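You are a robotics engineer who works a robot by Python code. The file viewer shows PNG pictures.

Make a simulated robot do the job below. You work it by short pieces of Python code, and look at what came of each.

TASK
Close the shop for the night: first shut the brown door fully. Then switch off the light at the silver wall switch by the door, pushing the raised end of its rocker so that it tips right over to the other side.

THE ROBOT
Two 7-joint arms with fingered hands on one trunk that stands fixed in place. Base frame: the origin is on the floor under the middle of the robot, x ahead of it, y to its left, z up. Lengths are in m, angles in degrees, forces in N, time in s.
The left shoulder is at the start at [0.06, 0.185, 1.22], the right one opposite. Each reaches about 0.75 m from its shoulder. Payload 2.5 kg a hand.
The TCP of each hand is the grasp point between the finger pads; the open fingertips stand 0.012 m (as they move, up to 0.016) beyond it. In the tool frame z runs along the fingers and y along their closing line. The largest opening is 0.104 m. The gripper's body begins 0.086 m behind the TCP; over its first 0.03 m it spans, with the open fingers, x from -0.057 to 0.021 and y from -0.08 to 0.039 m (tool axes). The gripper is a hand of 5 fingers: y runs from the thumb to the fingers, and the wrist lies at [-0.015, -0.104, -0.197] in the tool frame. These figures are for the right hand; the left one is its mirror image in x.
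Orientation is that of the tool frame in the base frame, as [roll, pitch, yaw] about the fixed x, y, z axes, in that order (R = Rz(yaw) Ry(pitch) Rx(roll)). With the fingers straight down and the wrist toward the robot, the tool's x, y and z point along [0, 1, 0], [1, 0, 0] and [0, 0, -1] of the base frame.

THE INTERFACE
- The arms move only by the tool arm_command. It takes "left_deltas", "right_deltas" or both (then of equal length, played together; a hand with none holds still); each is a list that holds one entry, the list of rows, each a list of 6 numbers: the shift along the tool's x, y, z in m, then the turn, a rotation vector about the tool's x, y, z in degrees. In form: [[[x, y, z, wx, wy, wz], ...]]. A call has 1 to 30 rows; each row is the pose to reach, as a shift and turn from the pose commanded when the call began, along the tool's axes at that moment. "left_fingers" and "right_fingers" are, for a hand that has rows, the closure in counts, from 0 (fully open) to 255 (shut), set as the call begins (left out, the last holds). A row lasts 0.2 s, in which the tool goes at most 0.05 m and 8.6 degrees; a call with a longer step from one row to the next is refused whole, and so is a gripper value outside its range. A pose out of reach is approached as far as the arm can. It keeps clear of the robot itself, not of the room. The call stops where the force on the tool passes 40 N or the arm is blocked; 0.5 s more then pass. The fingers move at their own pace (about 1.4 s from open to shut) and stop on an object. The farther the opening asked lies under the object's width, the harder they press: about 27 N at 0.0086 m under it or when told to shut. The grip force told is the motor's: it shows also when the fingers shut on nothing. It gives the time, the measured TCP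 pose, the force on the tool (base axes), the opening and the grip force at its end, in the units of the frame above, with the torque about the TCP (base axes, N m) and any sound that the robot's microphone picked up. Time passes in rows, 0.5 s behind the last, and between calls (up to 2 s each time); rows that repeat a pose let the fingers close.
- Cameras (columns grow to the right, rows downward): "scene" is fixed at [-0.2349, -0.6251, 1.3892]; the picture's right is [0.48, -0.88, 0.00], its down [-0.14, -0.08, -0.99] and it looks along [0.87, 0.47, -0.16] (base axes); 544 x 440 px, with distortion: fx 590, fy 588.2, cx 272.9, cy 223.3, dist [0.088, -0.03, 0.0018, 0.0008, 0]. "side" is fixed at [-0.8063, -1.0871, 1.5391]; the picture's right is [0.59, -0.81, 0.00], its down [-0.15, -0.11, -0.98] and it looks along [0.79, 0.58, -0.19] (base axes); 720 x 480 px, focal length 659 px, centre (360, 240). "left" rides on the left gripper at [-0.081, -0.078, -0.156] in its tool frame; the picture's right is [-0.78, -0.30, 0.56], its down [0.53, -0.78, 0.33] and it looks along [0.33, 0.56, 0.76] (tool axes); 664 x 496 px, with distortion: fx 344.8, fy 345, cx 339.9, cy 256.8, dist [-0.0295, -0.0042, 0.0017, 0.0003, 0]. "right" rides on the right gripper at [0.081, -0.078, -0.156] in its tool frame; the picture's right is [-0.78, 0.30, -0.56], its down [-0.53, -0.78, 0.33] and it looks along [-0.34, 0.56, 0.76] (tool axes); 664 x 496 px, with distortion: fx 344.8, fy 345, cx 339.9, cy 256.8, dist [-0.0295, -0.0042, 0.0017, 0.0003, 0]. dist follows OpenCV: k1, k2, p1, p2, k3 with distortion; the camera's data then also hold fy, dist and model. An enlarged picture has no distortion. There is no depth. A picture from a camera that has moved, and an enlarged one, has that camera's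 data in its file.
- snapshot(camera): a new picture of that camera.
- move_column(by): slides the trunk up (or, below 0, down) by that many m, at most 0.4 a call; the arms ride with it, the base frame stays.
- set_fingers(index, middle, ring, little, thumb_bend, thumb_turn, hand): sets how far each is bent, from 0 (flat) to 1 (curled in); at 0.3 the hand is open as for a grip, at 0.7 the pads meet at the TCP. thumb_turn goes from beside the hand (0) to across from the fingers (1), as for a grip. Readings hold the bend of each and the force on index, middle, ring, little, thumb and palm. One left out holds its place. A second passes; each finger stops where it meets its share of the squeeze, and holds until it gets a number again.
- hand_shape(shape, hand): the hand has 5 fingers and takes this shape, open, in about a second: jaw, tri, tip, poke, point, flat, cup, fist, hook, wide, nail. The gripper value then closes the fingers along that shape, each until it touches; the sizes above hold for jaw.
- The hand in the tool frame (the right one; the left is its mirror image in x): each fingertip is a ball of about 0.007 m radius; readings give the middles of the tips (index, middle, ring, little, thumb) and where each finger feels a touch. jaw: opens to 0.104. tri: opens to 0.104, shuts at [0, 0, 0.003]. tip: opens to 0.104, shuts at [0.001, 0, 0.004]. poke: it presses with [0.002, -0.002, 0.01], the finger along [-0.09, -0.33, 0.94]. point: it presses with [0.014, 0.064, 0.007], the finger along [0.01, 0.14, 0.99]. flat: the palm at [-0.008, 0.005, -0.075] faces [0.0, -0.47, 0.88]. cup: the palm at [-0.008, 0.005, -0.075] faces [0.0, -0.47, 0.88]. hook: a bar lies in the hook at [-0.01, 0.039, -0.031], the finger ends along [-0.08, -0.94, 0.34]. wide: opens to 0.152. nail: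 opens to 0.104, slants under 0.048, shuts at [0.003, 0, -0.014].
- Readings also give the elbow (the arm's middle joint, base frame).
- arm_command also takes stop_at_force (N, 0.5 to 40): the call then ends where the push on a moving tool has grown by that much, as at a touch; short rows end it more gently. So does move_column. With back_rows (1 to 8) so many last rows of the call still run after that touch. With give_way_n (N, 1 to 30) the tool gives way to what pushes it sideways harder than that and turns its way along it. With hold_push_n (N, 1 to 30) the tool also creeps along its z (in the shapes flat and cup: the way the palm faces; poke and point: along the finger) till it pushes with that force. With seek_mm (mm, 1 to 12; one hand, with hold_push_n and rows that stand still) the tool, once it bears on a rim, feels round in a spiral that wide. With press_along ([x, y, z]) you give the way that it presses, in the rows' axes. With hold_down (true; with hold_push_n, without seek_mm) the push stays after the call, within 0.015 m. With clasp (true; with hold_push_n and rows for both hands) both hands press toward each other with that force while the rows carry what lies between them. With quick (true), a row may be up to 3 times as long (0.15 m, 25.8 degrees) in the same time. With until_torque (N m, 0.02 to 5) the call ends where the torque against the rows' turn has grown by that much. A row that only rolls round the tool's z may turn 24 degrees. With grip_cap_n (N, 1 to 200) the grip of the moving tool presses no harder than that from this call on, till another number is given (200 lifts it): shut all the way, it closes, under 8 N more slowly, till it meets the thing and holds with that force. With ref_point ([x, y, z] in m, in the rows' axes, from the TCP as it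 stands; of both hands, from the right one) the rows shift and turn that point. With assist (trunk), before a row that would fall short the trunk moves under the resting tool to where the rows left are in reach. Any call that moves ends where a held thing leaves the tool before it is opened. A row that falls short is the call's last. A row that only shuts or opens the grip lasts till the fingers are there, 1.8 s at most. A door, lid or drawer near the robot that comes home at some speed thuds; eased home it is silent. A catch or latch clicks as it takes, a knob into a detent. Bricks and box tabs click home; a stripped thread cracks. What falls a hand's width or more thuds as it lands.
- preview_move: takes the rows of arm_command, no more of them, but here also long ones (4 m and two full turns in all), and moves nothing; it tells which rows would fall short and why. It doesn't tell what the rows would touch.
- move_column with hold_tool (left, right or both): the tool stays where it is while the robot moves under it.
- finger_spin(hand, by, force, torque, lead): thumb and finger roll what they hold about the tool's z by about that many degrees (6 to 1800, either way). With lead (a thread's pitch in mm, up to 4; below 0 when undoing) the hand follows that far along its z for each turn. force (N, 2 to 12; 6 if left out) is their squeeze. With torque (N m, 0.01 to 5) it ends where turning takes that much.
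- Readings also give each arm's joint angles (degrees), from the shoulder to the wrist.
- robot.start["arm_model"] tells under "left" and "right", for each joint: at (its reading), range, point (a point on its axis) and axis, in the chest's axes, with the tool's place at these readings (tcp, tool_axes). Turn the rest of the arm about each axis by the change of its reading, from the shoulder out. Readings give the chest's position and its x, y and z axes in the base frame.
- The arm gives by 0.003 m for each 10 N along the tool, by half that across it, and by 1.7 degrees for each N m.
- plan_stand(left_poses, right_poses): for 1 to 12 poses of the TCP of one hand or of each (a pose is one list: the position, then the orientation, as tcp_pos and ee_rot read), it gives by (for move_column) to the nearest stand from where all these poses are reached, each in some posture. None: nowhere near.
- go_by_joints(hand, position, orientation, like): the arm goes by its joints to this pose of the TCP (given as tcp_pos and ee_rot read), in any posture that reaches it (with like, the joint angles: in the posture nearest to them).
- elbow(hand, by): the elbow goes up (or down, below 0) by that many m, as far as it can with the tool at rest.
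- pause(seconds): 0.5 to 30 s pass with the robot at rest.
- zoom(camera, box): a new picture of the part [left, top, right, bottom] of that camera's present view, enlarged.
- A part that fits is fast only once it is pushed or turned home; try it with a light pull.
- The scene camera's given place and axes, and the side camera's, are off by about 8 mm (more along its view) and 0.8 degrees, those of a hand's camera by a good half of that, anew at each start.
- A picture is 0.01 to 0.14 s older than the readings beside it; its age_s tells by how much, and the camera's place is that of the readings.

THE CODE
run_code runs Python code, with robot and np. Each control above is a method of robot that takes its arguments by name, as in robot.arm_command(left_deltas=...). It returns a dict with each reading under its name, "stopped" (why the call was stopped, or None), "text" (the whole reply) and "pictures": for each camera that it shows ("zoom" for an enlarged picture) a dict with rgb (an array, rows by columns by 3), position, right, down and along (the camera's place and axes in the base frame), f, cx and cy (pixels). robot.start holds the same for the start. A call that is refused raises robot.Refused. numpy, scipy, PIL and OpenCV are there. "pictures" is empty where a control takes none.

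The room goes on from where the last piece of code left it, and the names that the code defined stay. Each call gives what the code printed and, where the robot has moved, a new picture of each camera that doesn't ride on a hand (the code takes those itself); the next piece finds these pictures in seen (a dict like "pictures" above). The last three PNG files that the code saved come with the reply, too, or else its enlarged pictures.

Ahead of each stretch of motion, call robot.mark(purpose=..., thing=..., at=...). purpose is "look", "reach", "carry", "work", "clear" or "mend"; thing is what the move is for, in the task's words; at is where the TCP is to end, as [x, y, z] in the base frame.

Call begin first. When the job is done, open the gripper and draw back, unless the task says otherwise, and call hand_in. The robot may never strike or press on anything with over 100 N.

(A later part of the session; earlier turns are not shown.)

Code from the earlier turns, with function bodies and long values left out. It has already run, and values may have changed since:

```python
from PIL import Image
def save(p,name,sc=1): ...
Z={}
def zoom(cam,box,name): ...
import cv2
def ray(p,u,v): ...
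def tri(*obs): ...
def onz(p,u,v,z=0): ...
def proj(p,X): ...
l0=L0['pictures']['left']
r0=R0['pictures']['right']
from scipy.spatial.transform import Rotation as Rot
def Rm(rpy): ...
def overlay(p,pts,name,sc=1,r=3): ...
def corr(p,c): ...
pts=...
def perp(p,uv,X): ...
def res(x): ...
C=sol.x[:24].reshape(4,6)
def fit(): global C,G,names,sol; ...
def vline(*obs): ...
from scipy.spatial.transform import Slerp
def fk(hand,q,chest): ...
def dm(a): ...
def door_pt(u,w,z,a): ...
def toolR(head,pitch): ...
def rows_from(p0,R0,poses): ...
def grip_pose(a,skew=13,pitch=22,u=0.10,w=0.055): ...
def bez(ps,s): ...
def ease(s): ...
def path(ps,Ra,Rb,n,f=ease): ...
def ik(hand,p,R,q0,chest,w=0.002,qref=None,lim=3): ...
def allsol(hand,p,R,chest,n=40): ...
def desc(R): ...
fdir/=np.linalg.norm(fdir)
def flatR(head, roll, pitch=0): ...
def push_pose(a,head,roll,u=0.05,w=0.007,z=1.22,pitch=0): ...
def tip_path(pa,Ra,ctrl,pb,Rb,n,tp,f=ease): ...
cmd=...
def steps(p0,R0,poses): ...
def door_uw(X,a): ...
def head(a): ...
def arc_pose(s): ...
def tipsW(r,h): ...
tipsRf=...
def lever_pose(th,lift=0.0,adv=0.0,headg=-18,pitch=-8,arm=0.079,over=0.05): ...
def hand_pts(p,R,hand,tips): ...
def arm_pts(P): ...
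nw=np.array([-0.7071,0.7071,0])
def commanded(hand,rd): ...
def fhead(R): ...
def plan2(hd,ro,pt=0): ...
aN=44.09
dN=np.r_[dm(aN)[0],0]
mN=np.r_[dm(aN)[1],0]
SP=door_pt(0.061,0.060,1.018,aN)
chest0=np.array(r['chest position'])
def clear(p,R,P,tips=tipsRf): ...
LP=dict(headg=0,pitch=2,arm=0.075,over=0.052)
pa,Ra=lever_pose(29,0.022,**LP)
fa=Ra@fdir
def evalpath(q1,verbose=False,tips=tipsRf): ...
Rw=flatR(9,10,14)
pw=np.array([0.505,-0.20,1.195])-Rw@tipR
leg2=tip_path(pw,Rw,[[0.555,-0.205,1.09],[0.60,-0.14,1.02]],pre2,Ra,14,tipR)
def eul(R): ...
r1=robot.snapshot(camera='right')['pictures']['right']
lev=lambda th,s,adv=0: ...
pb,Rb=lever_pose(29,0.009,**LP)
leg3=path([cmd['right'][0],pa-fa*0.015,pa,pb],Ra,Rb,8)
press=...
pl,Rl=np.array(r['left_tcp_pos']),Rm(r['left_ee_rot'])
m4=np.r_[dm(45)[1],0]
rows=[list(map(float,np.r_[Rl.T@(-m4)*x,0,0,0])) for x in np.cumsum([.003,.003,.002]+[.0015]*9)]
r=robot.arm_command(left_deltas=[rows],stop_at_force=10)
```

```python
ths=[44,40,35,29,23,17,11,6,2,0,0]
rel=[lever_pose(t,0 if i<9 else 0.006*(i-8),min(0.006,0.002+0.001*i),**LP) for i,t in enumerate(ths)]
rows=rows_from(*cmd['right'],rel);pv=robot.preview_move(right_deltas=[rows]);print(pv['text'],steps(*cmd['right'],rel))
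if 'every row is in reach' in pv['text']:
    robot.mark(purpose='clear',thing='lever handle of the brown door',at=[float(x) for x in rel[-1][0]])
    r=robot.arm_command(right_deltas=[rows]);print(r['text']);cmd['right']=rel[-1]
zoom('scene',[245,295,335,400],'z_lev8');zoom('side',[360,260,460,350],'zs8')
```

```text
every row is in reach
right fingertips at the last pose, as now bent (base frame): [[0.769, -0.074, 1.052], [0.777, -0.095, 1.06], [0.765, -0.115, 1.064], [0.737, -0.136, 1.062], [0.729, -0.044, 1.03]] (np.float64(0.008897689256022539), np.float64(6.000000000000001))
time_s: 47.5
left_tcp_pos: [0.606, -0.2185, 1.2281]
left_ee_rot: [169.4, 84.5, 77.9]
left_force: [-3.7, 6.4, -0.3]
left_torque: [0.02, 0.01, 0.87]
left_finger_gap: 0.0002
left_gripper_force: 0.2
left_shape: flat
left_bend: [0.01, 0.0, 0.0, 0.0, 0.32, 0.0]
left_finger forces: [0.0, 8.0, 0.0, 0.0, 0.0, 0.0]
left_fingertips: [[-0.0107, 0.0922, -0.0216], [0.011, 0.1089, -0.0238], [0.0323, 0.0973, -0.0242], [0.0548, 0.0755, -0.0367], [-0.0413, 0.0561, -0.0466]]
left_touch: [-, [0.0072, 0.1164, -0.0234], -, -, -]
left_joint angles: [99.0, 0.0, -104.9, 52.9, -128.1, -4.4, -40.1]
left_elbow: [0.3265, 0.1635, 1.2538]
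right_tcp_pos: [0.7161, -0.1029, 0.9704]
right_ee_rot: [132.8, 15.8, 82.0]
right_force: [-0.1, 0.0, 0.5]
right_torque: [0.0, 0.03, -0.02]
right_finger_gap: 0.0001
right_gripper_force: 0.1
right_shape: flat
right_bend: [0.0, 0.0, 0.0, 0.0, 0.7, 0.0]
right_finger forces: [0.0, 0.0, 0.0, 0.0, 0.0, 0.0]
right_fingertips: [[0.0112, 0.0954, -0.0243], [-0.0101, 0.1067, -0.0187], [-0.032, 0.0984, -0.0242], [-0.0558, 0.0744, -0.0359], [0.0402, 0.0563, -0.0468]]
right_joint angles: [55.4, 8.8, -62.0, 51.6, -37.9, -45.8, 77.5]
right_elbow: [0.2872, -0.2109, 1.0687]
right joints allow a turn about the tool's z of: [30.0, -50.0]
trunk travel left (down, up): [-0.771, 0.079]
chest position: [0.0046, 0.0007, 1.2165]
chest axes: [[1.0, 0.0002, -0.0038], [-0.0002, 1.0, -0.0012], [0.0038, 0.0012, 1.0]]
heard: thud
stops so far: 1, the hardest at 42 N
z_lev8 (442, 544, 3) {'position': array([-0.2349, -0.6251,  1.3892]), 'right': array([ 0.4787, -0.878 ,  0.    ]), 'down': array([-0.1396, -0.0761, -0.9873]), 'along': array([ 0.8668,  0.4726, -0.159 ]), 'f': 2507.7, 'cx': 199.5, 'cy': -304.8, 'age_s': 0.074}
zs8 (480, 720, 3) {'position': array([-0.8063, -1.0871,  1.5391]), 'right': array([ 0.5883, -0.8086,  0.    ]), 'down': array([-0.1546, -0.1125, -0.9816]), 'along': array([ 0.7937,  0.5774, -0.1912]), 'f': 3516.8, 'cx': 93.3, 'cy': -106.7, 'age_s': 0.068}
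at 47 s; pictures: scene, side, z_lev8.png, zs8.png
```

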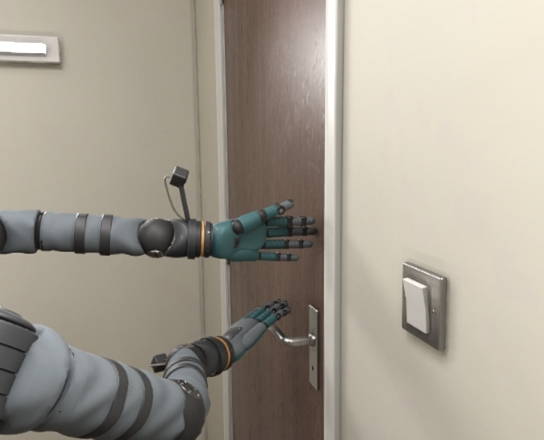

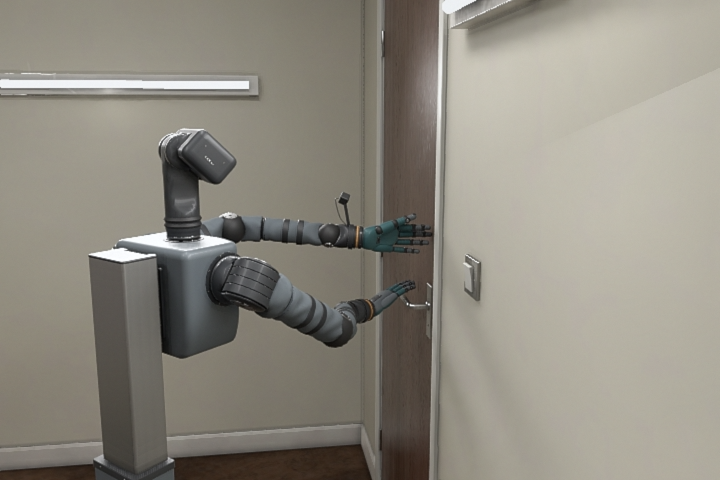

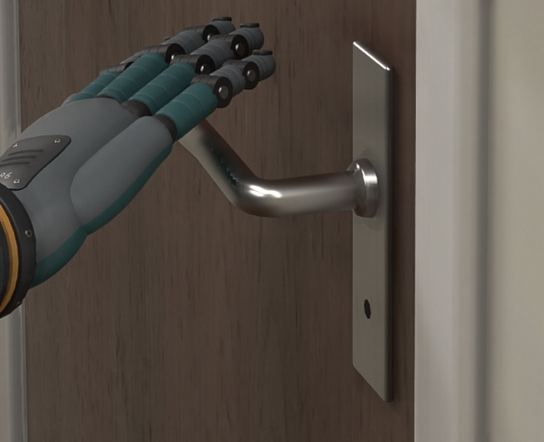

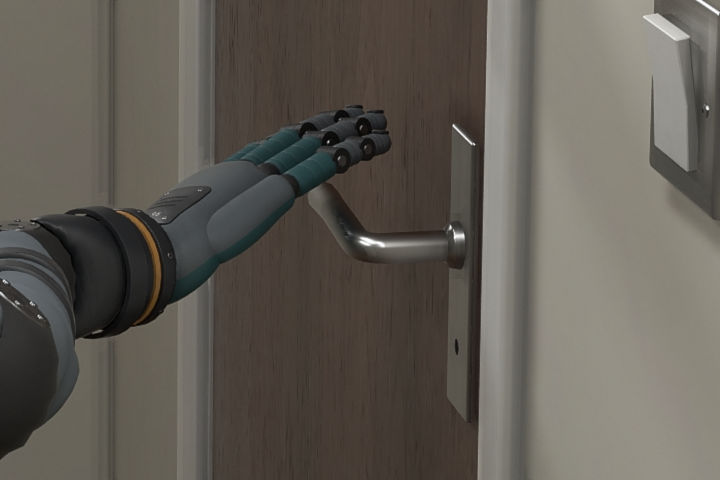

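```python
def axesM(p): return np.column_stack([p['right'],p['down'],p['along']])
def corr_hand(p,c,p0):
    M=axesM(p)@axesM(p0).T
    return corr(p,np.r_[M@c[:3],M@c[3:]])
zl=corr_hand(Z['zl_sw'],C[2],l0);zs=corr(Z['z_sw'],C[0]);zd=corr(Z['z_sw2'],C[1])
SW={}
for n,uv in dict(s1=(366,186),s2=(468,286),s3=(297,359),s4=(200,262),screw=(397,331)).items():
    X,e=tri(*[(corr(p,C[c]),)+uv_ for c,p,uv_ in pts[n]],(zl,)+uv);SW[n]=X;print(n,X,e,round(X@nw,4))
top=(SW['s1']+SW['s2'])/2;bot=(SW['s3']+SW['s4'])/2;print(top,bot)
PP=top+np.array([0,0,-0.010])-nw*0.002;print(PP)
Rs=toolR(-42,3);pk=np.array([0.002,-0.002,0.010])
pre_s=PP+nw*0.045-Rs@pk
pc,Rc=cmd['right'];fc=Rc@fdir
legR=[]
sl=Slerp([0,1],Rot.from_matrix([Rc,Rs]))
N=22
for i in range(1,N+1):
    s=ease(i/N);legR.append((bez([pc,pc-fc*0.22,[0.44,-0.16,1.0],pre_s+nw*0.10-[0,0,0.02],pre_s],s),sl(np.clip((s-0.12)/0.85,0,1)).as_matrix()))
plc,Rlc,_=commanded('left',r)
pLend=np.array([0.40,0.06,1.24]);RLend=flatR(-15,70,0)
legL=path([plc,plc+m4*0.10,pLend],Rlc,RLend,16);legL+= [legL[-1]]*(N-16)
print(steps(pc,Rc,legR),steps(plc,Rlc,legL))
print(robot.preview_move(right_deltas=[rows_from(pc,Rc,legR+[(pre_s-nw*0.06,Rs)])])['text'])
print(robot.preview_move(left_deltas=[rows_from(plc,Rlc,legL)])['text'])
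q=np.array(r['right_joint angles']);ql=np.array(r['left_joint angles'])
levp=[lev(0,s,0.011) for s in np.linspace(0,0.113,12)]
for (p,R),(p2,R2) in zip(legR,legL):
    q,e,er=ik('right',p,R,q,chest0,w=.02);P=fk('right',q,chest0)[2]
    ql,_,_=ik('left',p2,R2,ql,chest0,w=.02);Lp=hand_pts(p2,R2,'left',np.array(r['left_fingertips']))+arm_pts(fk('left',ql,chest0)[2])
    dl=min(np.linalg.norm(p+R@(t-fdir*b)-x) for t in tipsRf for b in np.linspace(0,0.07,8) for x in levp)-0.018
    print(q.round(0),round(e,4),p.round(3),P[3].round(2),[float(x) for x in clear(p,R,P)],round(dl,3))
print(ql.round())
```

```text
s1 [ 0.46   -0.4321  1.22  ] [0.0006, 0.0009, 0.0021, 0.0019] -0.6308
s2 [ 0.4282 -0.4646  1.2202] [0.0007, 0.0006, 0.0012] -0.6313
s3 [ 0.4329 -0.4691  1.166 ] [0.0006, 0.0006, 0.0012] -0.6378
s4 [ 0.4649 -0.4371  1.1656] [0.0009, 0.001, 0.0019, 0.0022] -0.6378
screw [ 0.4281 -0.4777  1.1937] [0.0007, 0.0005, 0.0011] -0.6405
[ 0.4441  -0.44835  1.2201 ] [ 0.4489 -0.4531  1.1658]
[ 0.4455142 -0.4497642  1.2101   ]
(np.float64(0.03836610631210389), np.float64(3.3498427744270045)) (np.float64(0.029782992616291974), np.float64(1.7222567821438635))
right hand would fall short: row 15, 16, 17, 18 (row 15: joint 4 at its end (1 is at the shoulder); short by 0.013 m and 1.0 degrees; another posture of the arm reaches the last pose; with assist the robot looks for a place from which the rows are in reach)
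right fingertips at the last pose, as now bent (base frame): [[0.443, -0.433, 1.311], [0.433, -0.453, 1.32], [0.414, -0.466, 1.313], [0.389, -0.474, 1.291], [0.443, -0.395, 1.272]]
left hand would fall short: row 16, 17, 18, 19, 20, 21, 22 (row 16: joint 4 at its end (1 is at the shoulder); short by 0.008 m and 0.0 degrees; the last pose is in reach with the trunk moved by -0.05 m; with assist the robot looks for a place from which the rows are in reach)
left fingertips at the last pose, as now bent (base frame): [[0.479, 0.092, 1.271], [0.496, 0.105, 1.254], [0.487, 0.109, 1.233], [0.464, 0.124, 1.211], [0.435, 0.098, 1.302]]
[ 53.  11. -62.  57. -38. -49.  77.] 0.0 [ 0.696 -0.102  0.964] [ 0.28 -0.22  1.06] [0.113, 0.018] 0.01
[ 49.  14. -63.  66. -38. -53.  75.] 0.0 [ 0.672 -0.101  0.958] [ 0.27 -0.23  1.05] [0.113, 0.035] 0.014
[ 45.  18. -63.  75. -38. -58.  74.] 0.0 [ 0.646 -0.103  0.953] [ 0.25 -0.25  1.04] [0.115, 0.053] 0.02
[ 41.  21. -63.  83. -40. -62.  74.] 0.0 [ 0.619 -0.105  0.951] [ 0.24 -0.26  1.03] [0.117, 0.071] 0.032
[ 37.  23. -64.  90. -45. -67.  75.] 0.0 [ 0.591 -0.11   0.951] [ 0.22 -0.27  1.02] [0.113, 0.089] 0.051
[ 34.  25. -65.  96. -49. -72.  76.] 0.0 [ 0.563 -0.118  0.956] [ 0.21 -0.28  1.01] [0.111, 0.106] 0.072
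[ 30.  28. -66. 102. -53. -77.  76.] 0.0 [ 0.537 -0.129  0.964] [ 0.19 -0.3   1.01] [0.11, 0.12] 0.098
[ 27.  31. -66. 108. -57. -81.  76.] 0.0 [ 0.512 -0.142  0.976] [ 0.18 -0.31  1.01] [0.119, 0.132] 0.127
[ 25.  35. -66. 115. -61. -85.  76.] 0.0 [ 0.488 -0.159  0.993] [ 0.16 -0.33  1.01] [0.136, 0.14] 0.156
[ 22.  39. -66. 121. -64. -89.  75.] 0.0 [ 0.466 -0.179  1.013] [ 0.15 -0.34  1.02] [0.161, 0.146] 0.186
[ 20.  44. -65. 127. -67. -92.  75.] 0.0 [ 0.446 -0.201  1.035] [ 0.14 -0.36  1.03] [0.186, 0.148] 0.219
[ 19.  49. -64. 133. -69. -94.  75.] 0.0 [ 0.428 -0.224  1.059] [ 0.13 -0.38  1.04] [0.214, 0.148] 0.253
[ 17.  55. -62. 138. -70. -97.  76.] 0.0 [ 0.413 -0.25   1.084] [ 0.12 -0.4   1.06] [0.231, 0.144] 0.282
[ 16.  62. -60. 141. -70. -99.  79.] 0.0015 [ 0.401 -0.275  1.109] [ 0.11 -0.41  1.08] [0.247, 0.138] 0.308
[  14.   67.  -56.  141.  -71. -100.   83.] 0.0076 [ 0.392 -0.3    1.132] [ 0.1  -0.43  1.1 ] [0.266, 0.131] 0.333
[  12.   72.  -53.  141.  -69. -101.   88.] 0.0108 [ 0.386 -0.324  1.153] [ 0.09 -0.44  1.12] [0.287, 0.122] 0.355
[  11.   78.  -49.  141.  -67. -103.   93.] 0.0112 [ 0.384 -0.345  1.171] [ 0.08 -0.45  1.15] [0.298, 0.112] 0.371
[  11.   84.  -46.  141.  -62. -104.   97.] 0.009 [ 0.384 -0.365  1.186] [ 0.08 -0.45  1.18] [0.308, 0.101] 0.38
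[  11.   88.  -45.  141.  -58. -105.  101.] 0.0047 [ 0.387 -0.381  1.197] [ 0.08 -0.45  1.2 ] [0.318, 0.09] 0.385
[  12.   91.  -44.  140.  -55. -105.  103.] 0.0 [ 0.392 -0.395  1.205] [ 0.07 -0.45  1.21] [0.326, 0.08] 0.388
[  13.   91.  -43.  138.  -54. -104.  105.] 0.0 [ 0.398 -0.405  1.21 ] [ 0.08 -0.45  1.21] [0.333, 0.07] 0.387
[  14.   91.  -42.  136.  -52. -102.  106.] 0.0 [ 0.405 -0.413  1.213] [ 0.07 -0.45  1.21] [0.338, 0.06] 0.387
[ 105.   79.  -90.  141. -133.   28.  -51.]
at 47 s; pictures: scene, side
```

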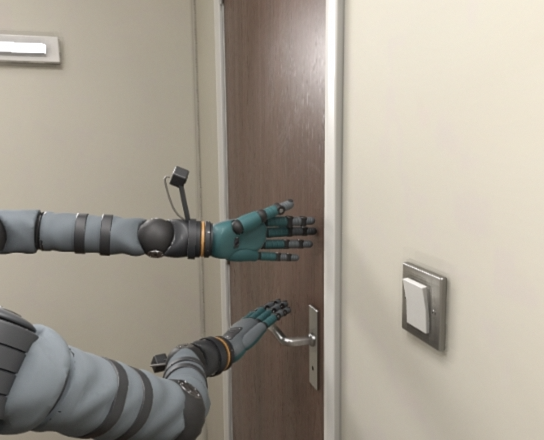

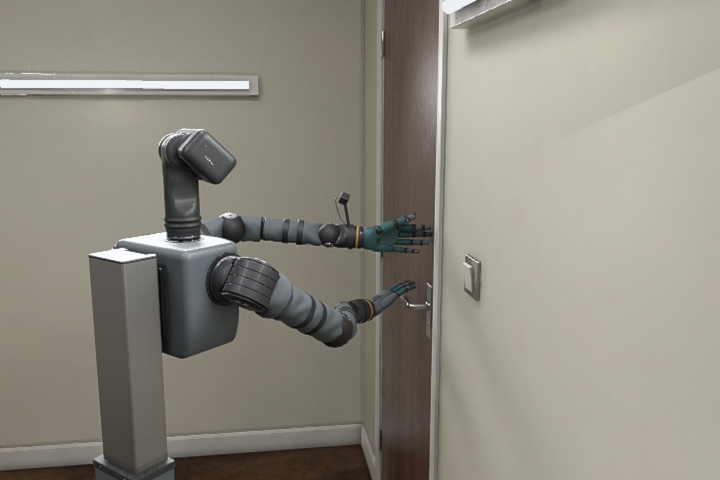

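```python
Rs=toolR(-40,0);pre_s=PP+nw*0.04-Rs@pk
sl=Slerp([0,1],Rot.from_matrix([Rc,Rs]));N=20;legR=[]
for i in range(1,N+1):
    s=ease(i/N);legR.append((bez([pc,pc-fc*0.20,[0.49,-0.22,1.03],pre_s+nw*0.045+[0.01,0.01,-0.03],pre_s],s),sl(np.clip((s-0.14)/0.86,0,1)).as_matrix()))
pLend=np.array([0.45,0.02,1.23]);RLend=flatR(-22,80,0)
legL=path([plc,plc+m4*0.10,pLend],Rlc,RLend,14);legL+= [legL[-1]]*(N-14)
print(steps(pc,Rc,legR),steps(plc,Rlc,legL))
t1=robot.preview_move(right_deltas=[rows_from(pc,Rc,legR+[(pre_s-nw*0.055,Rs)])])['text'];t2=robot.preview_move(left_deltas=[rows_from(plc,Rlc,legL)])['text'];print(t1);print(t2)
q=np.array(r['right_joint angles']);ql=np.array(r['left_joint angles']);ok=True
for (p,R),(p2,R2) in zip(legR,legL):
    q,e,er=ik('right',p,R,q,chest0,w=.02);P=fk('right',q,chest0)[2]
    ql,_,_=ik('left',p2,R2,ql,chest0,w=.02);Lp=hand_pts(p2,R2,'left',np.array(r['left_fingertips']))+arm_pts(fk('left',ql,chest0)[2])
    dl=min(np.linalg.norm(p+R@(t-fdir*b)-x) for t in tipsRf for b in np.linspace(0,0.07,8) for x in levp)-0.018
    c=clear(p,R,P);print(q.round(0),round(e,4),p.round(3),P[3].round(2),[float(x) for x in c],round(dl,3));ok&=(c[0]>0.05 and c[1]>0.012 and dl>0.006)
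if ok and 'every row is in reach' in t1 and 'every row is in reach' in t2:
    robot.mark(purpose='reach',thing='silver wall switch',at=[float(x) for x in pre_s])
    r=robot.arm_command(right_deltas=[rows_from(pc,Rc,legR)],left_deltas=[rows_from(plc,Rlc,legL)]);print(r['text'])
    cmd['right']=legR[-1];cmd['left']=legL[-1]
    if not r['stopped']:
        r=robot.hand_shape(shape='poke',hand='right');print(r['text'])
        r2=robot.snapshot(camera='right')['pictures']['right'];overlay(r2,[SW[n] for n in SW]+[PP,tipsW(r,'right')[0]],'r2.png',1.3)
        l7=robot.snapshot(camera='left')['pictures']['left'];save(l7,'l7.png',1.3)
        zoom('side',[360,260,460,350],'zs9')
```

```text
(np.float64(0.04142781983706696), np.float64(3.719757567863757)) (np.float64(0.02694416545093484), np.float64(0.966973709710643))
every row is in reach
right fingertips at the last pose, as now bent (base frame): [[0.438, -0.431, 1.309], [0.428, -0.45, 1.319], [0.41, -0.464, 1.311], [0.386, -0.474, 1.288], [0.439, -0.394, 1.269]]
every row is in reach
left fingertips at the last pose, as now bent (base frame): [[0.535, 0.046, 1.251], [0.552, 0.054, 1.231], [0.542, 0.056, 1.21], [0.52, 0.07, 1.187], [0.494, 0.063, 1.282]]
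[ 53.  11. -62.  57. -38. -49.  77.] 0.0 [ 0.696 -0.102  0.965] [ 0.28 -0.22  1.06] [0.112, 0.018] 0.01
[ 49.  14. -62.  67. -38. -53.  75.] 0.0 [ 0.672 -0.103  0.959] [ 0.26 -0.24  1.05] [0.111, 0.034] 0.014
[ 45.  18. -63.  76. -38. -58.  74.] 0.0 [ 0.646 -0.107  0.956] [ 0.25 -0.25  1.04] [0.11, 0.049] 0.019
[ 42.  22. -63.  84. -39. -62.  73.] 0.0 [ 0.62  -0.114  0.956] [ 0.24 -0.27  1.03] [0.108, 0.064] 0.03
[ 38.  26. -63.  91. -43. -66.  74.] 0.0 [ 0.594 -0.125  0.96 ] [ 0.22 -0.29  1.02] [0.102, 0.077] 0.047
[ 34.  29. -63.  98. -47. -71.  76.] 0.0 [ 0.569 -0.139  0.969] [ 0.2  -0.3   1.02] [0.096, 0.088] 0.067
[ 31.  34. -63. 105. -51. -74.  77.] 0.0 [ 0.545 -0.158  0.982] [ 0.19 -0.32  1.02] [0.102, 0.095] 0.095
[ 28.  39. -63. 112. -54. -78.  77.] 0.0 [ 0.523 -0.18   1.   ] [ 0.17 -0.34  1.03] [0.119, 0.1] 0.125
[ 26.  44. -62. 118. -57. -81.  78.] 0.0 [ 0.502 -0.205  1.021] [ 0.16 -0.36  1.03] [0.146, 0.101] 0.16
[ 23.  50. -60. 124. -59. -84.  80.] 0.0 [ 0.483 -0.232  1.045] [ 0.14 -0.38  1.05] [0.177, 0.1] 0.198
[ 21.  57. -58. 129. -60. -86.  83.] 0.0 [ 0.465 -0.259  1.07 ] [ 0.13 -0.4   1.07] [0.217, 0.098] 0.232
[ 20.  64. -56. 133. -61. -89.  86.] 0.0 [ 0.449 -0.287  1.096] [ 0.11 -0.42  1.09] [0.235, 0.094] 0.264
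[ 18.  71. -54. 136. -60. -91.  90.] 0.0 [ 0.436 -0.313  1.12 ] [ 0.1  -0.44  1.12] [0.256, 0.09] 0.296
[ 17.  78. -53. 138. -59. -94.  95.] 0.0 [ 0.425 -0.338  1.143] [ 0.09 -0.45  1.15] [0.277, 0.085] 0.325
[ 17.  84. -52. 139. -58. -96. 100.] 0.0 [ 0.416 -0.359  1.163] [ 0.08 -0.45  1.18] [0.289, 0.08] 0.348
[ 17.  89. -52. 138. -57. -98. 105.] 0.0 [ 0.41  -0.377  1.179] [ 0.08 -0.45  1.2 ] [0.299, 0.075] 0.364
[ 18.  92. -51. 137. -56. -99. 108.] 0.0 [ 0.407 -0.392  1.192] [ 0.07 -0.45  1.21] [0.307, 0.071] 0.375
[  18.   93.  -51.  136.  -56. -100.  110.] 0.0 [ 0.406 -0.403  1.202] [ 0.07 -0.46  1.22] [0.313, 0.067] 0.382
[  19.   93.  -50.  134.  -56. -101.  111.] 0.0 [ 0.406 -0.411  1.208] [ 0.07 -0.46  1.22] [0.316, 0.063] 0.385
[  19.   92.  -50.  133.  -56. -101.  111.] 0.0 [ 0.408 -0.417  1.212] [ 0.07 -0.45  1.21] [0.318, 0.06] 0.386
time_s: 52.8
left_tcp_pos: [0.4459, 0.0165, 1.229]
left_ee_rot: [152.0, 80.3, 69.0]
left_force: [-0.6, -0.2, 0.1]
left_torque: [-0.04, 0.01, 0.03]
left_finger_gap: 0.0002
left_gripper_force: 0.0
left_shape: flat
left_bend: [0.01, 0.0, 0.0, 0.0, 0.32, 0.0]
left_finger forces: [0.0, 0.0, 0.1, 0.0, 0.0, 0.0]
left_fingertips: [[-0.0109, 0.0933, -0.0198], [0.0113, 0.1059, -0.0203], [0.0323, 0.0973, -0.0242], [0.0548, 0.0755, -0.0367], [-0.0413, 0.0561, -0.0466]]
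left_joint angles: [77.4, 64.7, -71.0, 130.3, -145.4, 23.2, -43.5]
left_elbow: [0.1914, 0.4206, 1.1935]
right_tcp_pos: [0.4106, -0.4153, 1.2126]
right_ee_rot: [90.4, 0.1, 50.1]
right_force: [0.2, -0.5, 0.2]
right_torque: [0.01, -0.02, -0.02]
right_finger_gap: 0.0001
right_gripper_force: 0.0
right_shape: flat
right_bend: [0.0, 0.0, 0.0, 0.0, 0.7, 0.0]
right_finger forces: [0.2, 0.0, 0.1, 0.1, 0.1, 0.1]
right_fingertips: [[0.0112, 0.0954, -0.0243], [-0.0101, 0.1067, -0.0187], [-0.032, 0.0984, -0.0242], [-0.0558, 0.0744, -0.0359], [0.0402, 0.0563, -0.0468]]
right_joint angles: [18.6, 92.3, -49.5, 133.7, -56.3, -101.2, 110.8]
right_elbow: [0.0739, -0.4569, 1.2166]
left joints allow a turn about the tool's z of: [160.0, -320.0]
right joints allow a turn about the tool's z of: [330.0, -120.0]
trunk travel left (down, up): [-0.771, 0.079]
chest position: [0.0025, -0.0008, 1.2184]
chest axes: [[1.0, 0.0, -0.0026], [0.0, 1.0, 0.0007], [0.0026, -0.0007, 1.0]]
stops so far: 1, the hardest at 42 N
time_s: 53.6
left_tcp_pos: [0.4456, 0.016, 1.2289]
left_ee_rot: [152.0, 80.3, 69.0]
left_force: [-0.1, -0.7, 0.5]
left_torque: [-0.01, -0.02, -0.02]
left_finger_gap: 0.0002
left_gripper_force: 0.1
left_shape: flat
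left_bend: [0.01, 0.0, 0.0, 0.0, 0.32, 0.0]
left_finger forces: [0.0, 0.0, 0.0, 0.1, 0.1, 0.0]
left_fingertips: [[-0.0109, 0.0933, -0.0198], [0.0113, 0.1059, -0.0203], [0.0323, 0.0973, -0.0242], [0.0548, 0.0755, -0.0367], [-0.0413, 0.0561, -0.0466]]
left_joint angles: [77.3, 64.6, -71.0, 130.4, -145.5, 23.3, -43.5]
left_elbow: [0.1914, 0.4206, 1.1935]
right_tcp_pos: [0.4106, -0.4154, 1.2124]
right_ee_rot: [90.3, 0.1, 50.0]
right_force: [-0.4, -0.6, -0.4]
right_torque: [0.01, 0.02, 0.01]
right_finger_gap: 0.0001
right_gripper_force: 0.1
right_shape: poke
right_bend: [0.66, 0.9, 0.92, 0.92, 1.0, 0.95]
right_finger forces: [0.0, 0.1, 0.1, 0.0, 0.0, 0.0]
right_fingertips: [[0.0013, 0.0073, 0.0057], [-0.0086, -0.0032, -0.0423], [-0.0251, -0.007, -0.0506], [-0.0395, -0.0091, -0.0552], [0.0102, 0.0001, -0.0395]]
right_joint angles: [18.6, 92.3, -49.5, 133.7, -56.3, -101.2, 110.9]
right_elbow: [0.0739, -0.4569, 1.2166]
trunk travel left (down, up): [-0.771, 0.079]
chest position: [0.0025, -0.0009, 1.2184]
chest axes: [[1.0, 0.0, -0.0027], [0.0, 1.0, 0.0007], [0.0027, -0.0007, 1.0]]
stops so far: 1, the hardest at 42 N
zs9 (480, 720, 3) {'position': array([-0.8063, -1.0871,  1.5391]), 'right': array([ 0.5883, -0.8086,  0.    ]), 'down': array([-0.1546, -0.1125, -0.9816]), 'along': array([ 0.7937,  0.5774, -0.1912]), 'f': 3516.8, 'cx': 93.3, 'cy': -106.7, 'age_s': 0.069}
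at 54 s; pictures: scene, side, r2.png, l7.png, zs9.png
```

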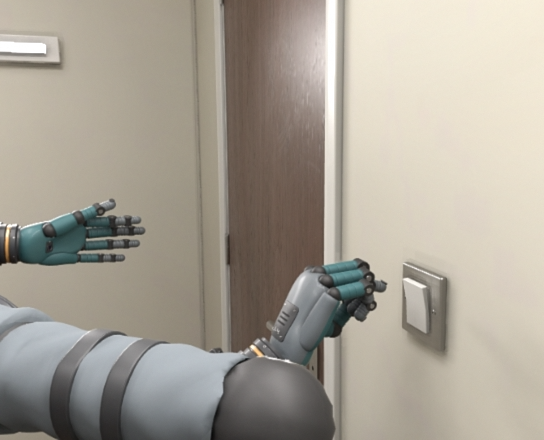

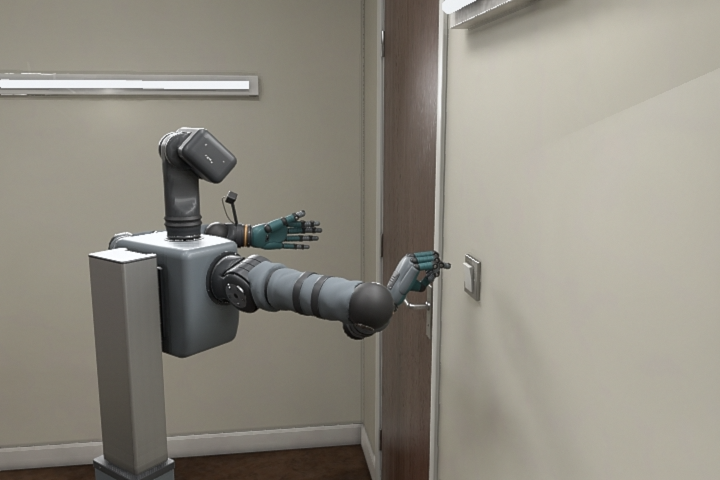

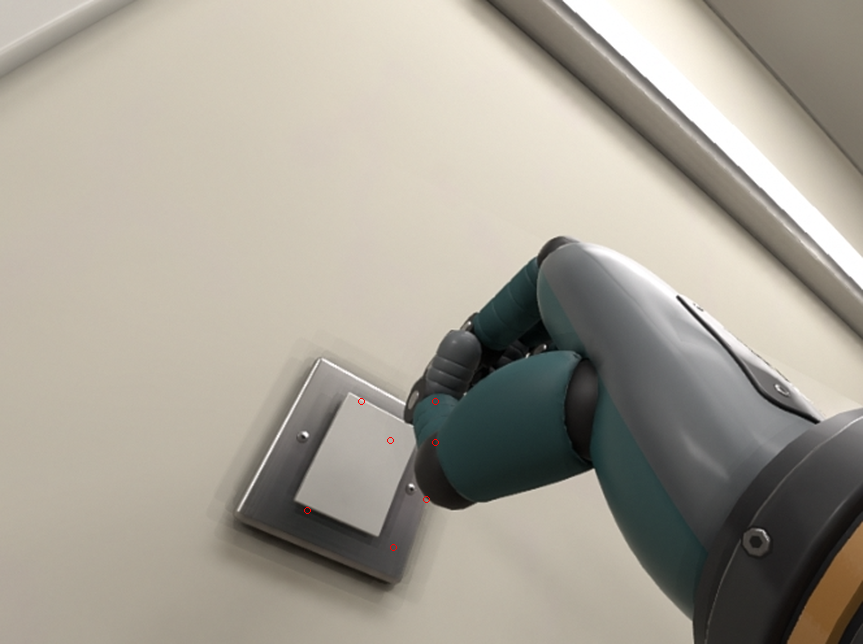

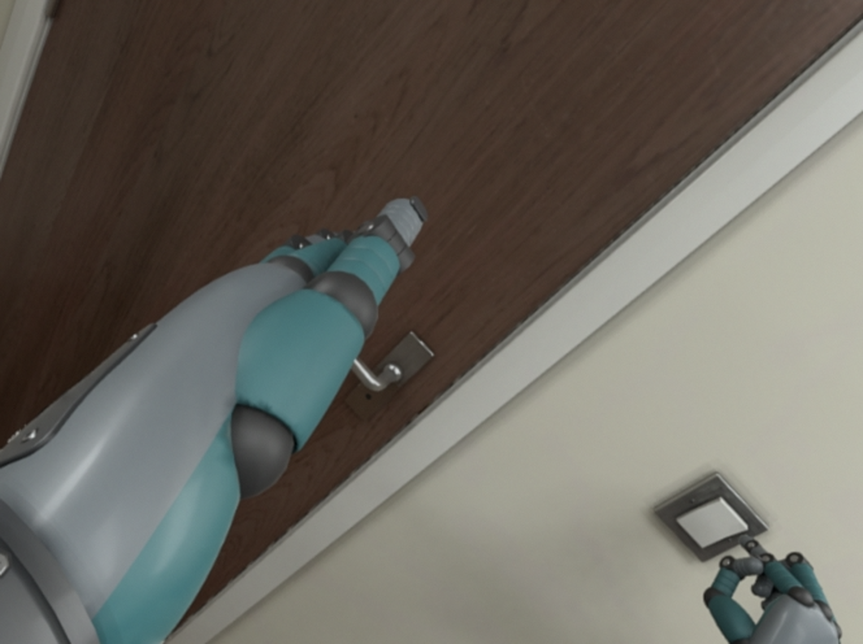

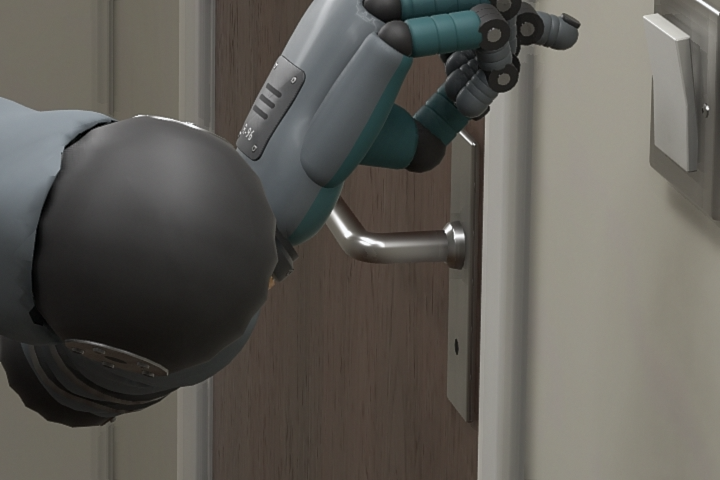

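```python
rc=corr_hand(r2,C[3],r0)
for n,uv in dict(s1=(350,394),s4=(295,501),s3=(378,536),screw=(411,488)).items():
    o,d=ray(rc,uv[0]/1.3,uv[1]/1.3);X=o+d*((SW[n]-o)@nw)/(d@nw);print(n,X.round(4),(X-SW[n]).round(4))
ti=tipsW(r,'right')[0];print(ti,proj(corr(Z['zs9'],C[1]),ti),proj(corr(Z['zs9'],C[1]),SW['s2']))
tgt=PP+nw*0.016+[0,0,0.002]
pc,Rc=cmd['right'];pn=pc+(tgt-ti)
leg=path([pc,pn],Rc,Rc,4)
r=robot.arm_command(right_deltas=[rows_from(pc,Rc,leg)]);cmd['right']=leg[-1]
ti=tipsW(r,'right')[0];print(r['stopped'],r['right_fingertips'],r['right_force'],ti,ti-PP)
p=robot.zoom(camera='scene',box=[360,240,470,360])['pictures']['zoom'];overlay(corr(p,C[0]),[ti,PP],'a.png')
p=robot.zoom(camera='left',box=[490,350,620,460])['pictures']['zoom'];overlay(corr_hand(p,C[2],l0),[ti,PP],'b.png')
```

```text
s1 [ 0.4603 -0.4318  1.2202] [0.0003 0.0003 0.0002]
s4 [ 0.4655 -0.4365  1.166 ] [0.0006 0.0006 0.0004]
s3 [ 0.4351 -0.4669  1.1668] [0.0022 0.0022 0.0008]
screw [ 0.4306 -0.4752  1.1946] [0.0025 0.0025 0.0009]
[ 0.41583945 -0.41808283  1.21966777] [559.33133264  30.74634098] [677.42152814  39.45852837]
None [[0.0028, -0.0005, 0.0029], [-0.009, -0.0042, -0.0465], [-0.0246, -0.0067, -0.0551], [-0.0373, -0.009, -0.0621], [0.0065, -0.0034, -0.041]] [0.1, 0.0, 0.2] [ 0.43361743 -0.43581827  1.20557   ] [-0.01189677  0.01394593 -0.00453   ]
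at 55 s; pictures: scene, side, a.png, b.png
```

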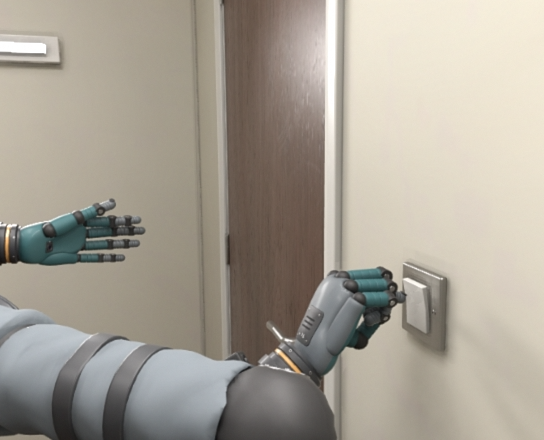

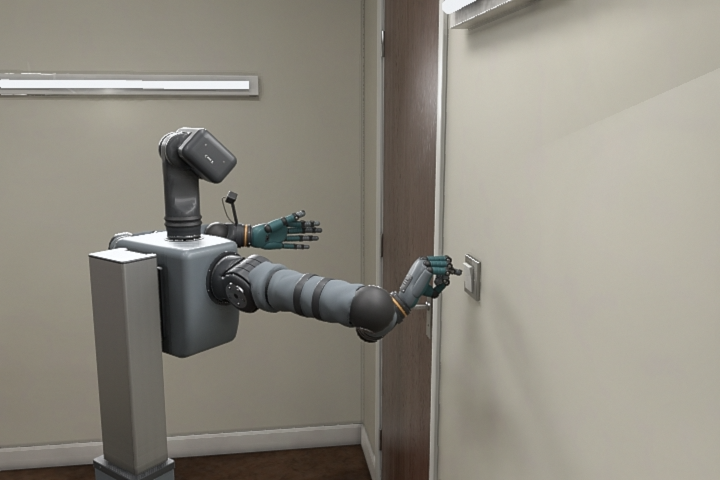

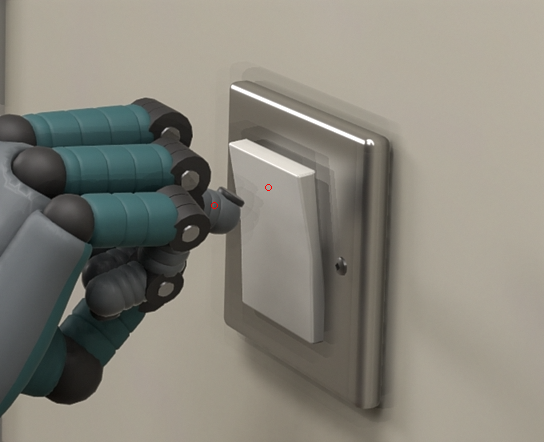

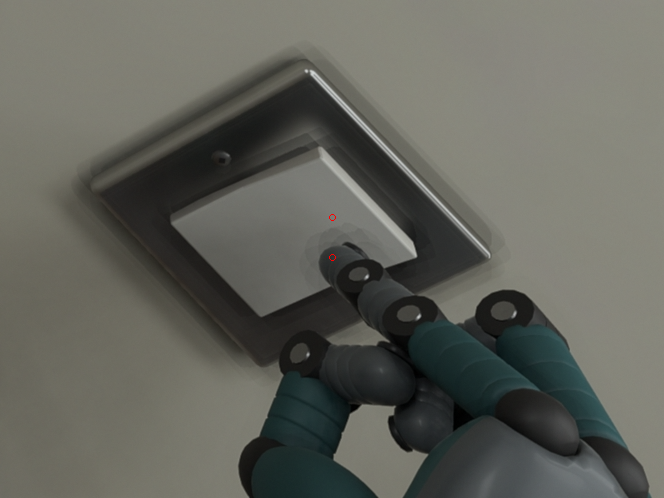

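```python
pc,Rc=cmd['right']
fw=np.cumsum([.002,.003,.003,.002]+[.0012]*13);up=[.003,.0055,.007]+[.007]*14
leg=[(pc-nw*a+[0,0,b],Rc) for a,b in zip(fw,up)]
robot.mark(purpose='work',thing='silver wall switch',at=[float(x) for x in pc-nw*0.019+[0,0,.007]])
r=robot.arm_command(right_deltas=[rows_from(pc,Rc,leg)],stop_at_force=10);print(r['text'])
ti=tipsW(r,'right')[0];print(ti,(ti-PP)@nw)
zoom('scene',[360,240,470,360],'z_sw3');zoom('side',[440,240,510,315],'z_sw4')
```

```text
time_s: 58.3
left_tcp_pos: [0.4457, 0.0168, 1.2289]
left_ee_rot: [151.7, 80.4, 68.7]
left_force: [0.4, -0.5, -0.2]
left_torque: [0.01, -0.01, -0.01]
left_finger_gap: 0.0002
left_gripper_force: 0.1
left_shape: flat
left_bend: [0.01, 0.0, 0.0, 0.0, 0.32, 0.0]
left_finger forces: [0.1, 0.0, 0.1, 0.0, 0.0, 0.0]
left_fingertips: [[-0.0109, 0.0933, -0.0198], [0.0113, 0.1059, -0.0203], [0.0323, 0.0973, -0.0242], [0.0548, 0.0755, -0.0367], [-0.0413, 0.0561, -0.0466]]
left_joint angles: [77.4, 64.5, -71.1, 130.1, -145.4, 23.2, -43.6]
left_elbow: [0.1912, 0.4195, 1.194]
right_tcp_pos: [0.4399, -0.4459, 1.214]
right_ee_rot: [89.9, 0.1, 50.3]
right_force: [-3.4, 3.6, 0.4]
right_torque: [-0.01, 0.0, 0.01]
right_finger_gap: 0.0001
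right_gripper_force: 0.0
right_shape: poke
right_bend: [0.71, 0.93, 0.95, 0.96, 1.0, 1.0]
right_finger forces: [4.3, 0.1, 0.0, 0.0, 0.1, 0.0]
right_fingertips: [[0.0015, -0.0005, 0.003], [-0.009, -0.0042, -0.0465], [-0.0246, -0.0067, -0.0551], [-0.0373, -0.009, -0.0621], [0.0065, -0.0034, -0.041]]
right_touch: [[0.0049, 0.0015, 0.011], -, -, -, -]
right_joint angles: [20.3, 90.6, -47.3, 123.8, -54.5, -93.1, 116.1]
right_elbow: [0.0768, -0.4555, 1.2113]
right joints allow a turn about the tool's z of: [330.0, -120.0]
trunk travel left (down, up): [-0.774, 0.076]
chest position: [0.0007, 0.0003, 1.2191]
chest axes: [[1.0, 0.0001, -0.0017], [-0.0001, 1.0, 0.0001], [0.0017, -0.0001, 1.0]]
heard: click
stops so far: 1, the hardest at 42 N
stopped in row 15 (right hand): the force on the tool changed by as much as was asked; the commanded pose now lies on the row's line, as far along as the tool got
[ 0.44316647 -0.44666342  1.21350262] 0.0038526413952139635
z_sw3 (442, 544, 3) {'position': array([-0.2349, -0.6251,  1.3892]), 'right': array([ 0.4787, -0.878 ,  0.    ]), 'down': array([-0.1396, -0.0761, -0.9873]), 'along': array([ 0.8668,  0.4726, -0.159 ]), 'f': 2180.0, 'cx': -248.2, 'cy': -61.1, 'age_s': 0.08}
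z_sw4 (480, 720, 3) {'position': array([-0.8063, -1.0871,  1.5391]), 'right': array([ 0.5883, -0.8086,  0.    ]), 'down': array([-0.1546, -0.1125, -0.9816]), 'along': array([ 0.7937,  0.5774, -0.1912]), 'f': 4220.1, 'cx': -376.0, 'cy': 0.0, 'age_s': 0.074}
at 58 s; pictures: scene, side, z_sw3.png, z_sw4.png
```

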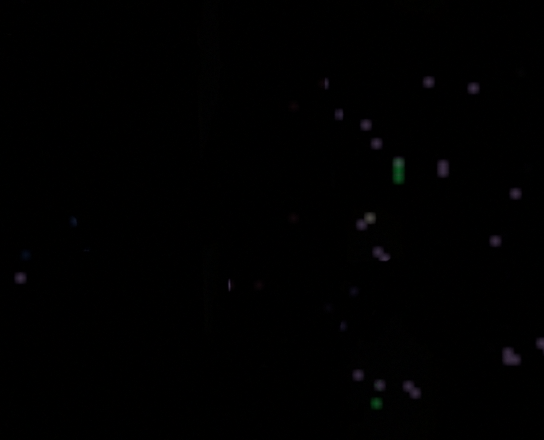

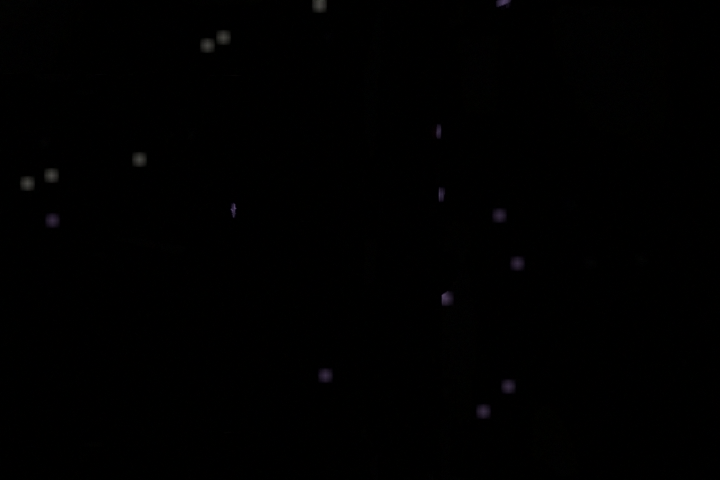

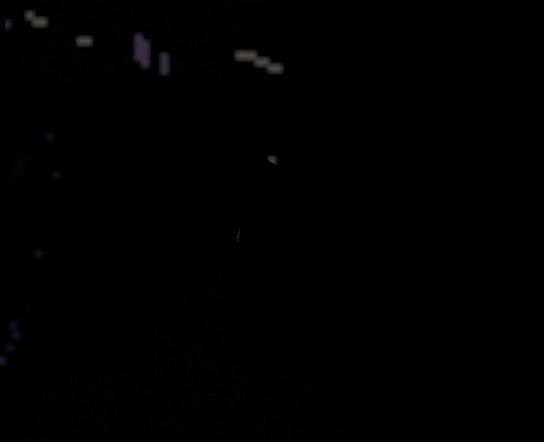

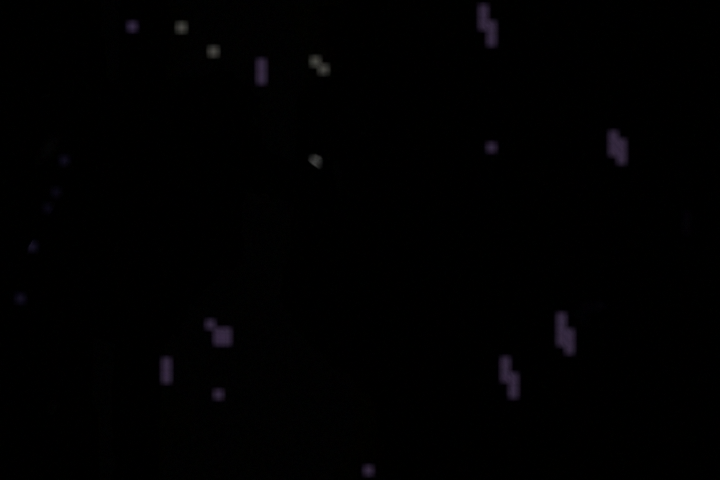

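```python
pr,Rr=np.array(r['right_tcp_pos']),Rm(r['right_ee_rot'])
pe=np.array([0.415,-0.325,1.11])
leg=path([pr,pr+nw*0.06,pe],Rr,toolR(-35,5),9)
rows=rows_from(pr,Rr,leg);pv=robot.preview_move(right_deltas=[rows]);print(pv['text'],steps(pr,Rr,leg))
if 'every row is in reach' in pv['text']:
    robot.mark(purpose='clear',thing='silver wall switch',at=[float(x) for x in pe])
    r=robot.arm_command(right_deltas=[rows]);print(r['stopped'],r['right_force'])
    r=robot.hand_shape(shape='jaw',hand='right');print(r['text'])
def bright(cam,box,name,n=6):
    ims=[robot.zoom(camera=cam,box=box)['pictures']['zoom']['rgb'].astype(float) for _ in range(n)]
    a=cv2.GaussianBlur(np.mean(ims,0).mean(2),(0,0),1.5);lo,hi=np.percentile(a,[1,96]);print(name,lo,hi)
    Image.fromarray((np.clip((a-lo)/(hi-lo+1e-6),0,1)*255).astype(np.uint8)).save(name+'.png')
bright('scene',[370,240,490,370],'d1');bright('side',[440,240,510,315],'d2');bright('left',[0,0,664,496],'d3')
```

```text
every row is in reach
right fingertips at the last pose, as now bent (base frame): [[0.419, -0.327, 1.107], [0.372, -0.307, 1.109], [0.356, -0.316, 1.107], [0.343, -0.322, 1.106], [0.386, -0.299, 1.109]] (np.float64(0.02588249710235957), np.float64(0.9604099382687994))
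None [-0.5, 0.4, 0.0]
time_s: 62.1
left_tcp_pos: [0.4456, 0.0166, 1.229]
left_ee_rot: [152.0, 80.3, 69.0]
left_force: [0.4, -0.1, 0.1]
left_torque: [-0.02, 0.01, -0.02]
left_finger_gap: 0.0002
left_gripper_force: 0.1
left_shape: flat
left_bend: [0.01, 0.0, 0.0, 0.0, 0.32, 0.0]
left_finger forces: [0.0, 0.1, 0.0, 0.0, 0.1, 0.0]
left_fingertips: [[-0.0109, 0.0933, -0.0198], [0.0113, 0.1059, -0.0203], [0.0323, 0.0973, -0.0242], [0.0548, 0.0755, -0.0367], [-0.0413, 0.0561, -0.0466]]
left_joint angles: [77.3, 64.6, -70.9, 130.4, -145.5, 23.3, -43.5]
left_elbow: [0.1917, 0.4212, 1.1948]
right_tcp_pos: [0.415, -0.3278, 1.1097]
right_ee_rot: [95.2, 0.1, 54.7]
right_force: [0.2, 0.0, 0.8]
right_torque: [-0.02, 0.0, 0.0]
right_finger_gap: 0.093
right_gripper_force: 0.1
right_shape: jaw
right_bend: [0.32, 0.36, 0.34, 0.42, 0.34, 0.98]
right_finger forces: [0.0, 0.0, 0.1, 0.0, 0.1, 0.0]
right_fingertips: [[0.005, 0.0564, 0.0023], [-0.0111, 0.0516, 0.0042], [-0.0273, 0.0552, 0.0003], [-0.0428, 0.047, -0.0153], [-0.0004, -0.0562, 0.0017]]
right_joint angles: [13.5, 65.9, -57.2, 128.4, -76.2, -101.1, 99.5]
right_elbow: [0.1007, -0.4265, 1.0992]
trunk travel left (down, up): [-0.774, 0.076]
chest position: [0.0037, -0.0002, 1.2184]
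chest axes: [[1.0, 0.0, -0.0027], [0.0, 1.0, 0.0004], [0.0027, -0.0004, 1.0]]
stops so far: 1, the hardest at 42 N
d1 0.1981243989113048 8.461782822627594
d2 0.18108663849449472 1.1353627912853481
d3 0.18160709108693557 1.6014312977378966
at 66 s; pictures: scene, side, d1.png, d2.png, d3.png
```

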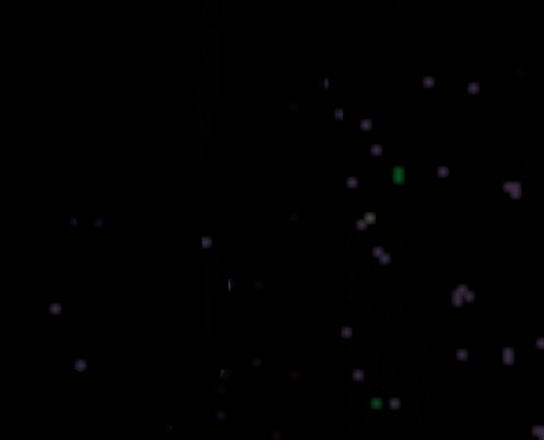

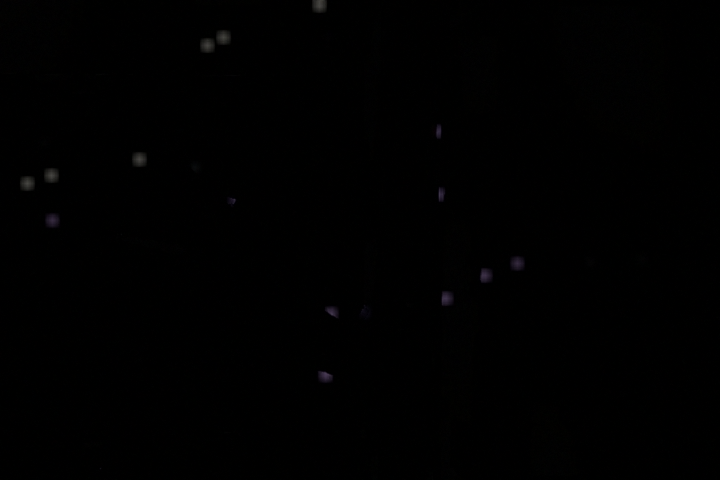

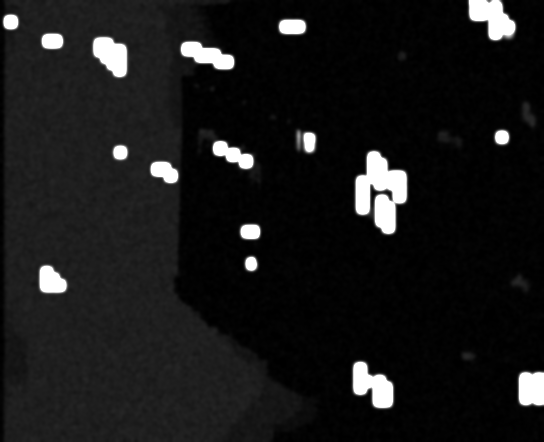

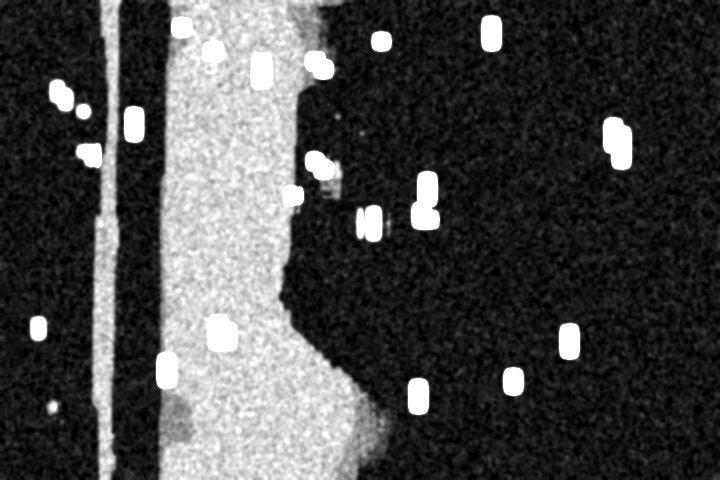

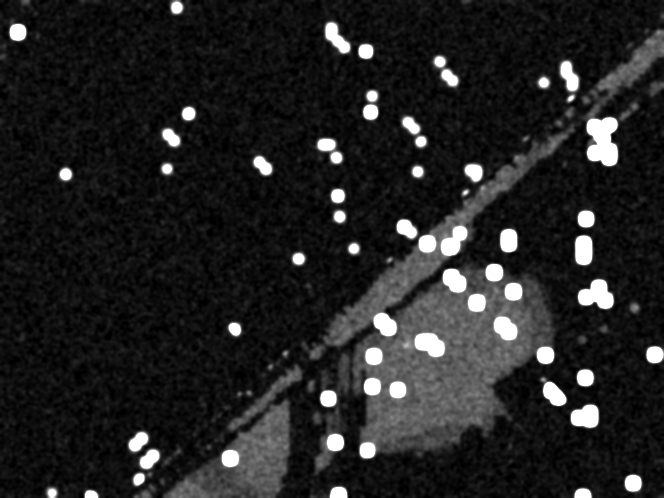

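Request:
hand_in()

```text
Handed in.
```

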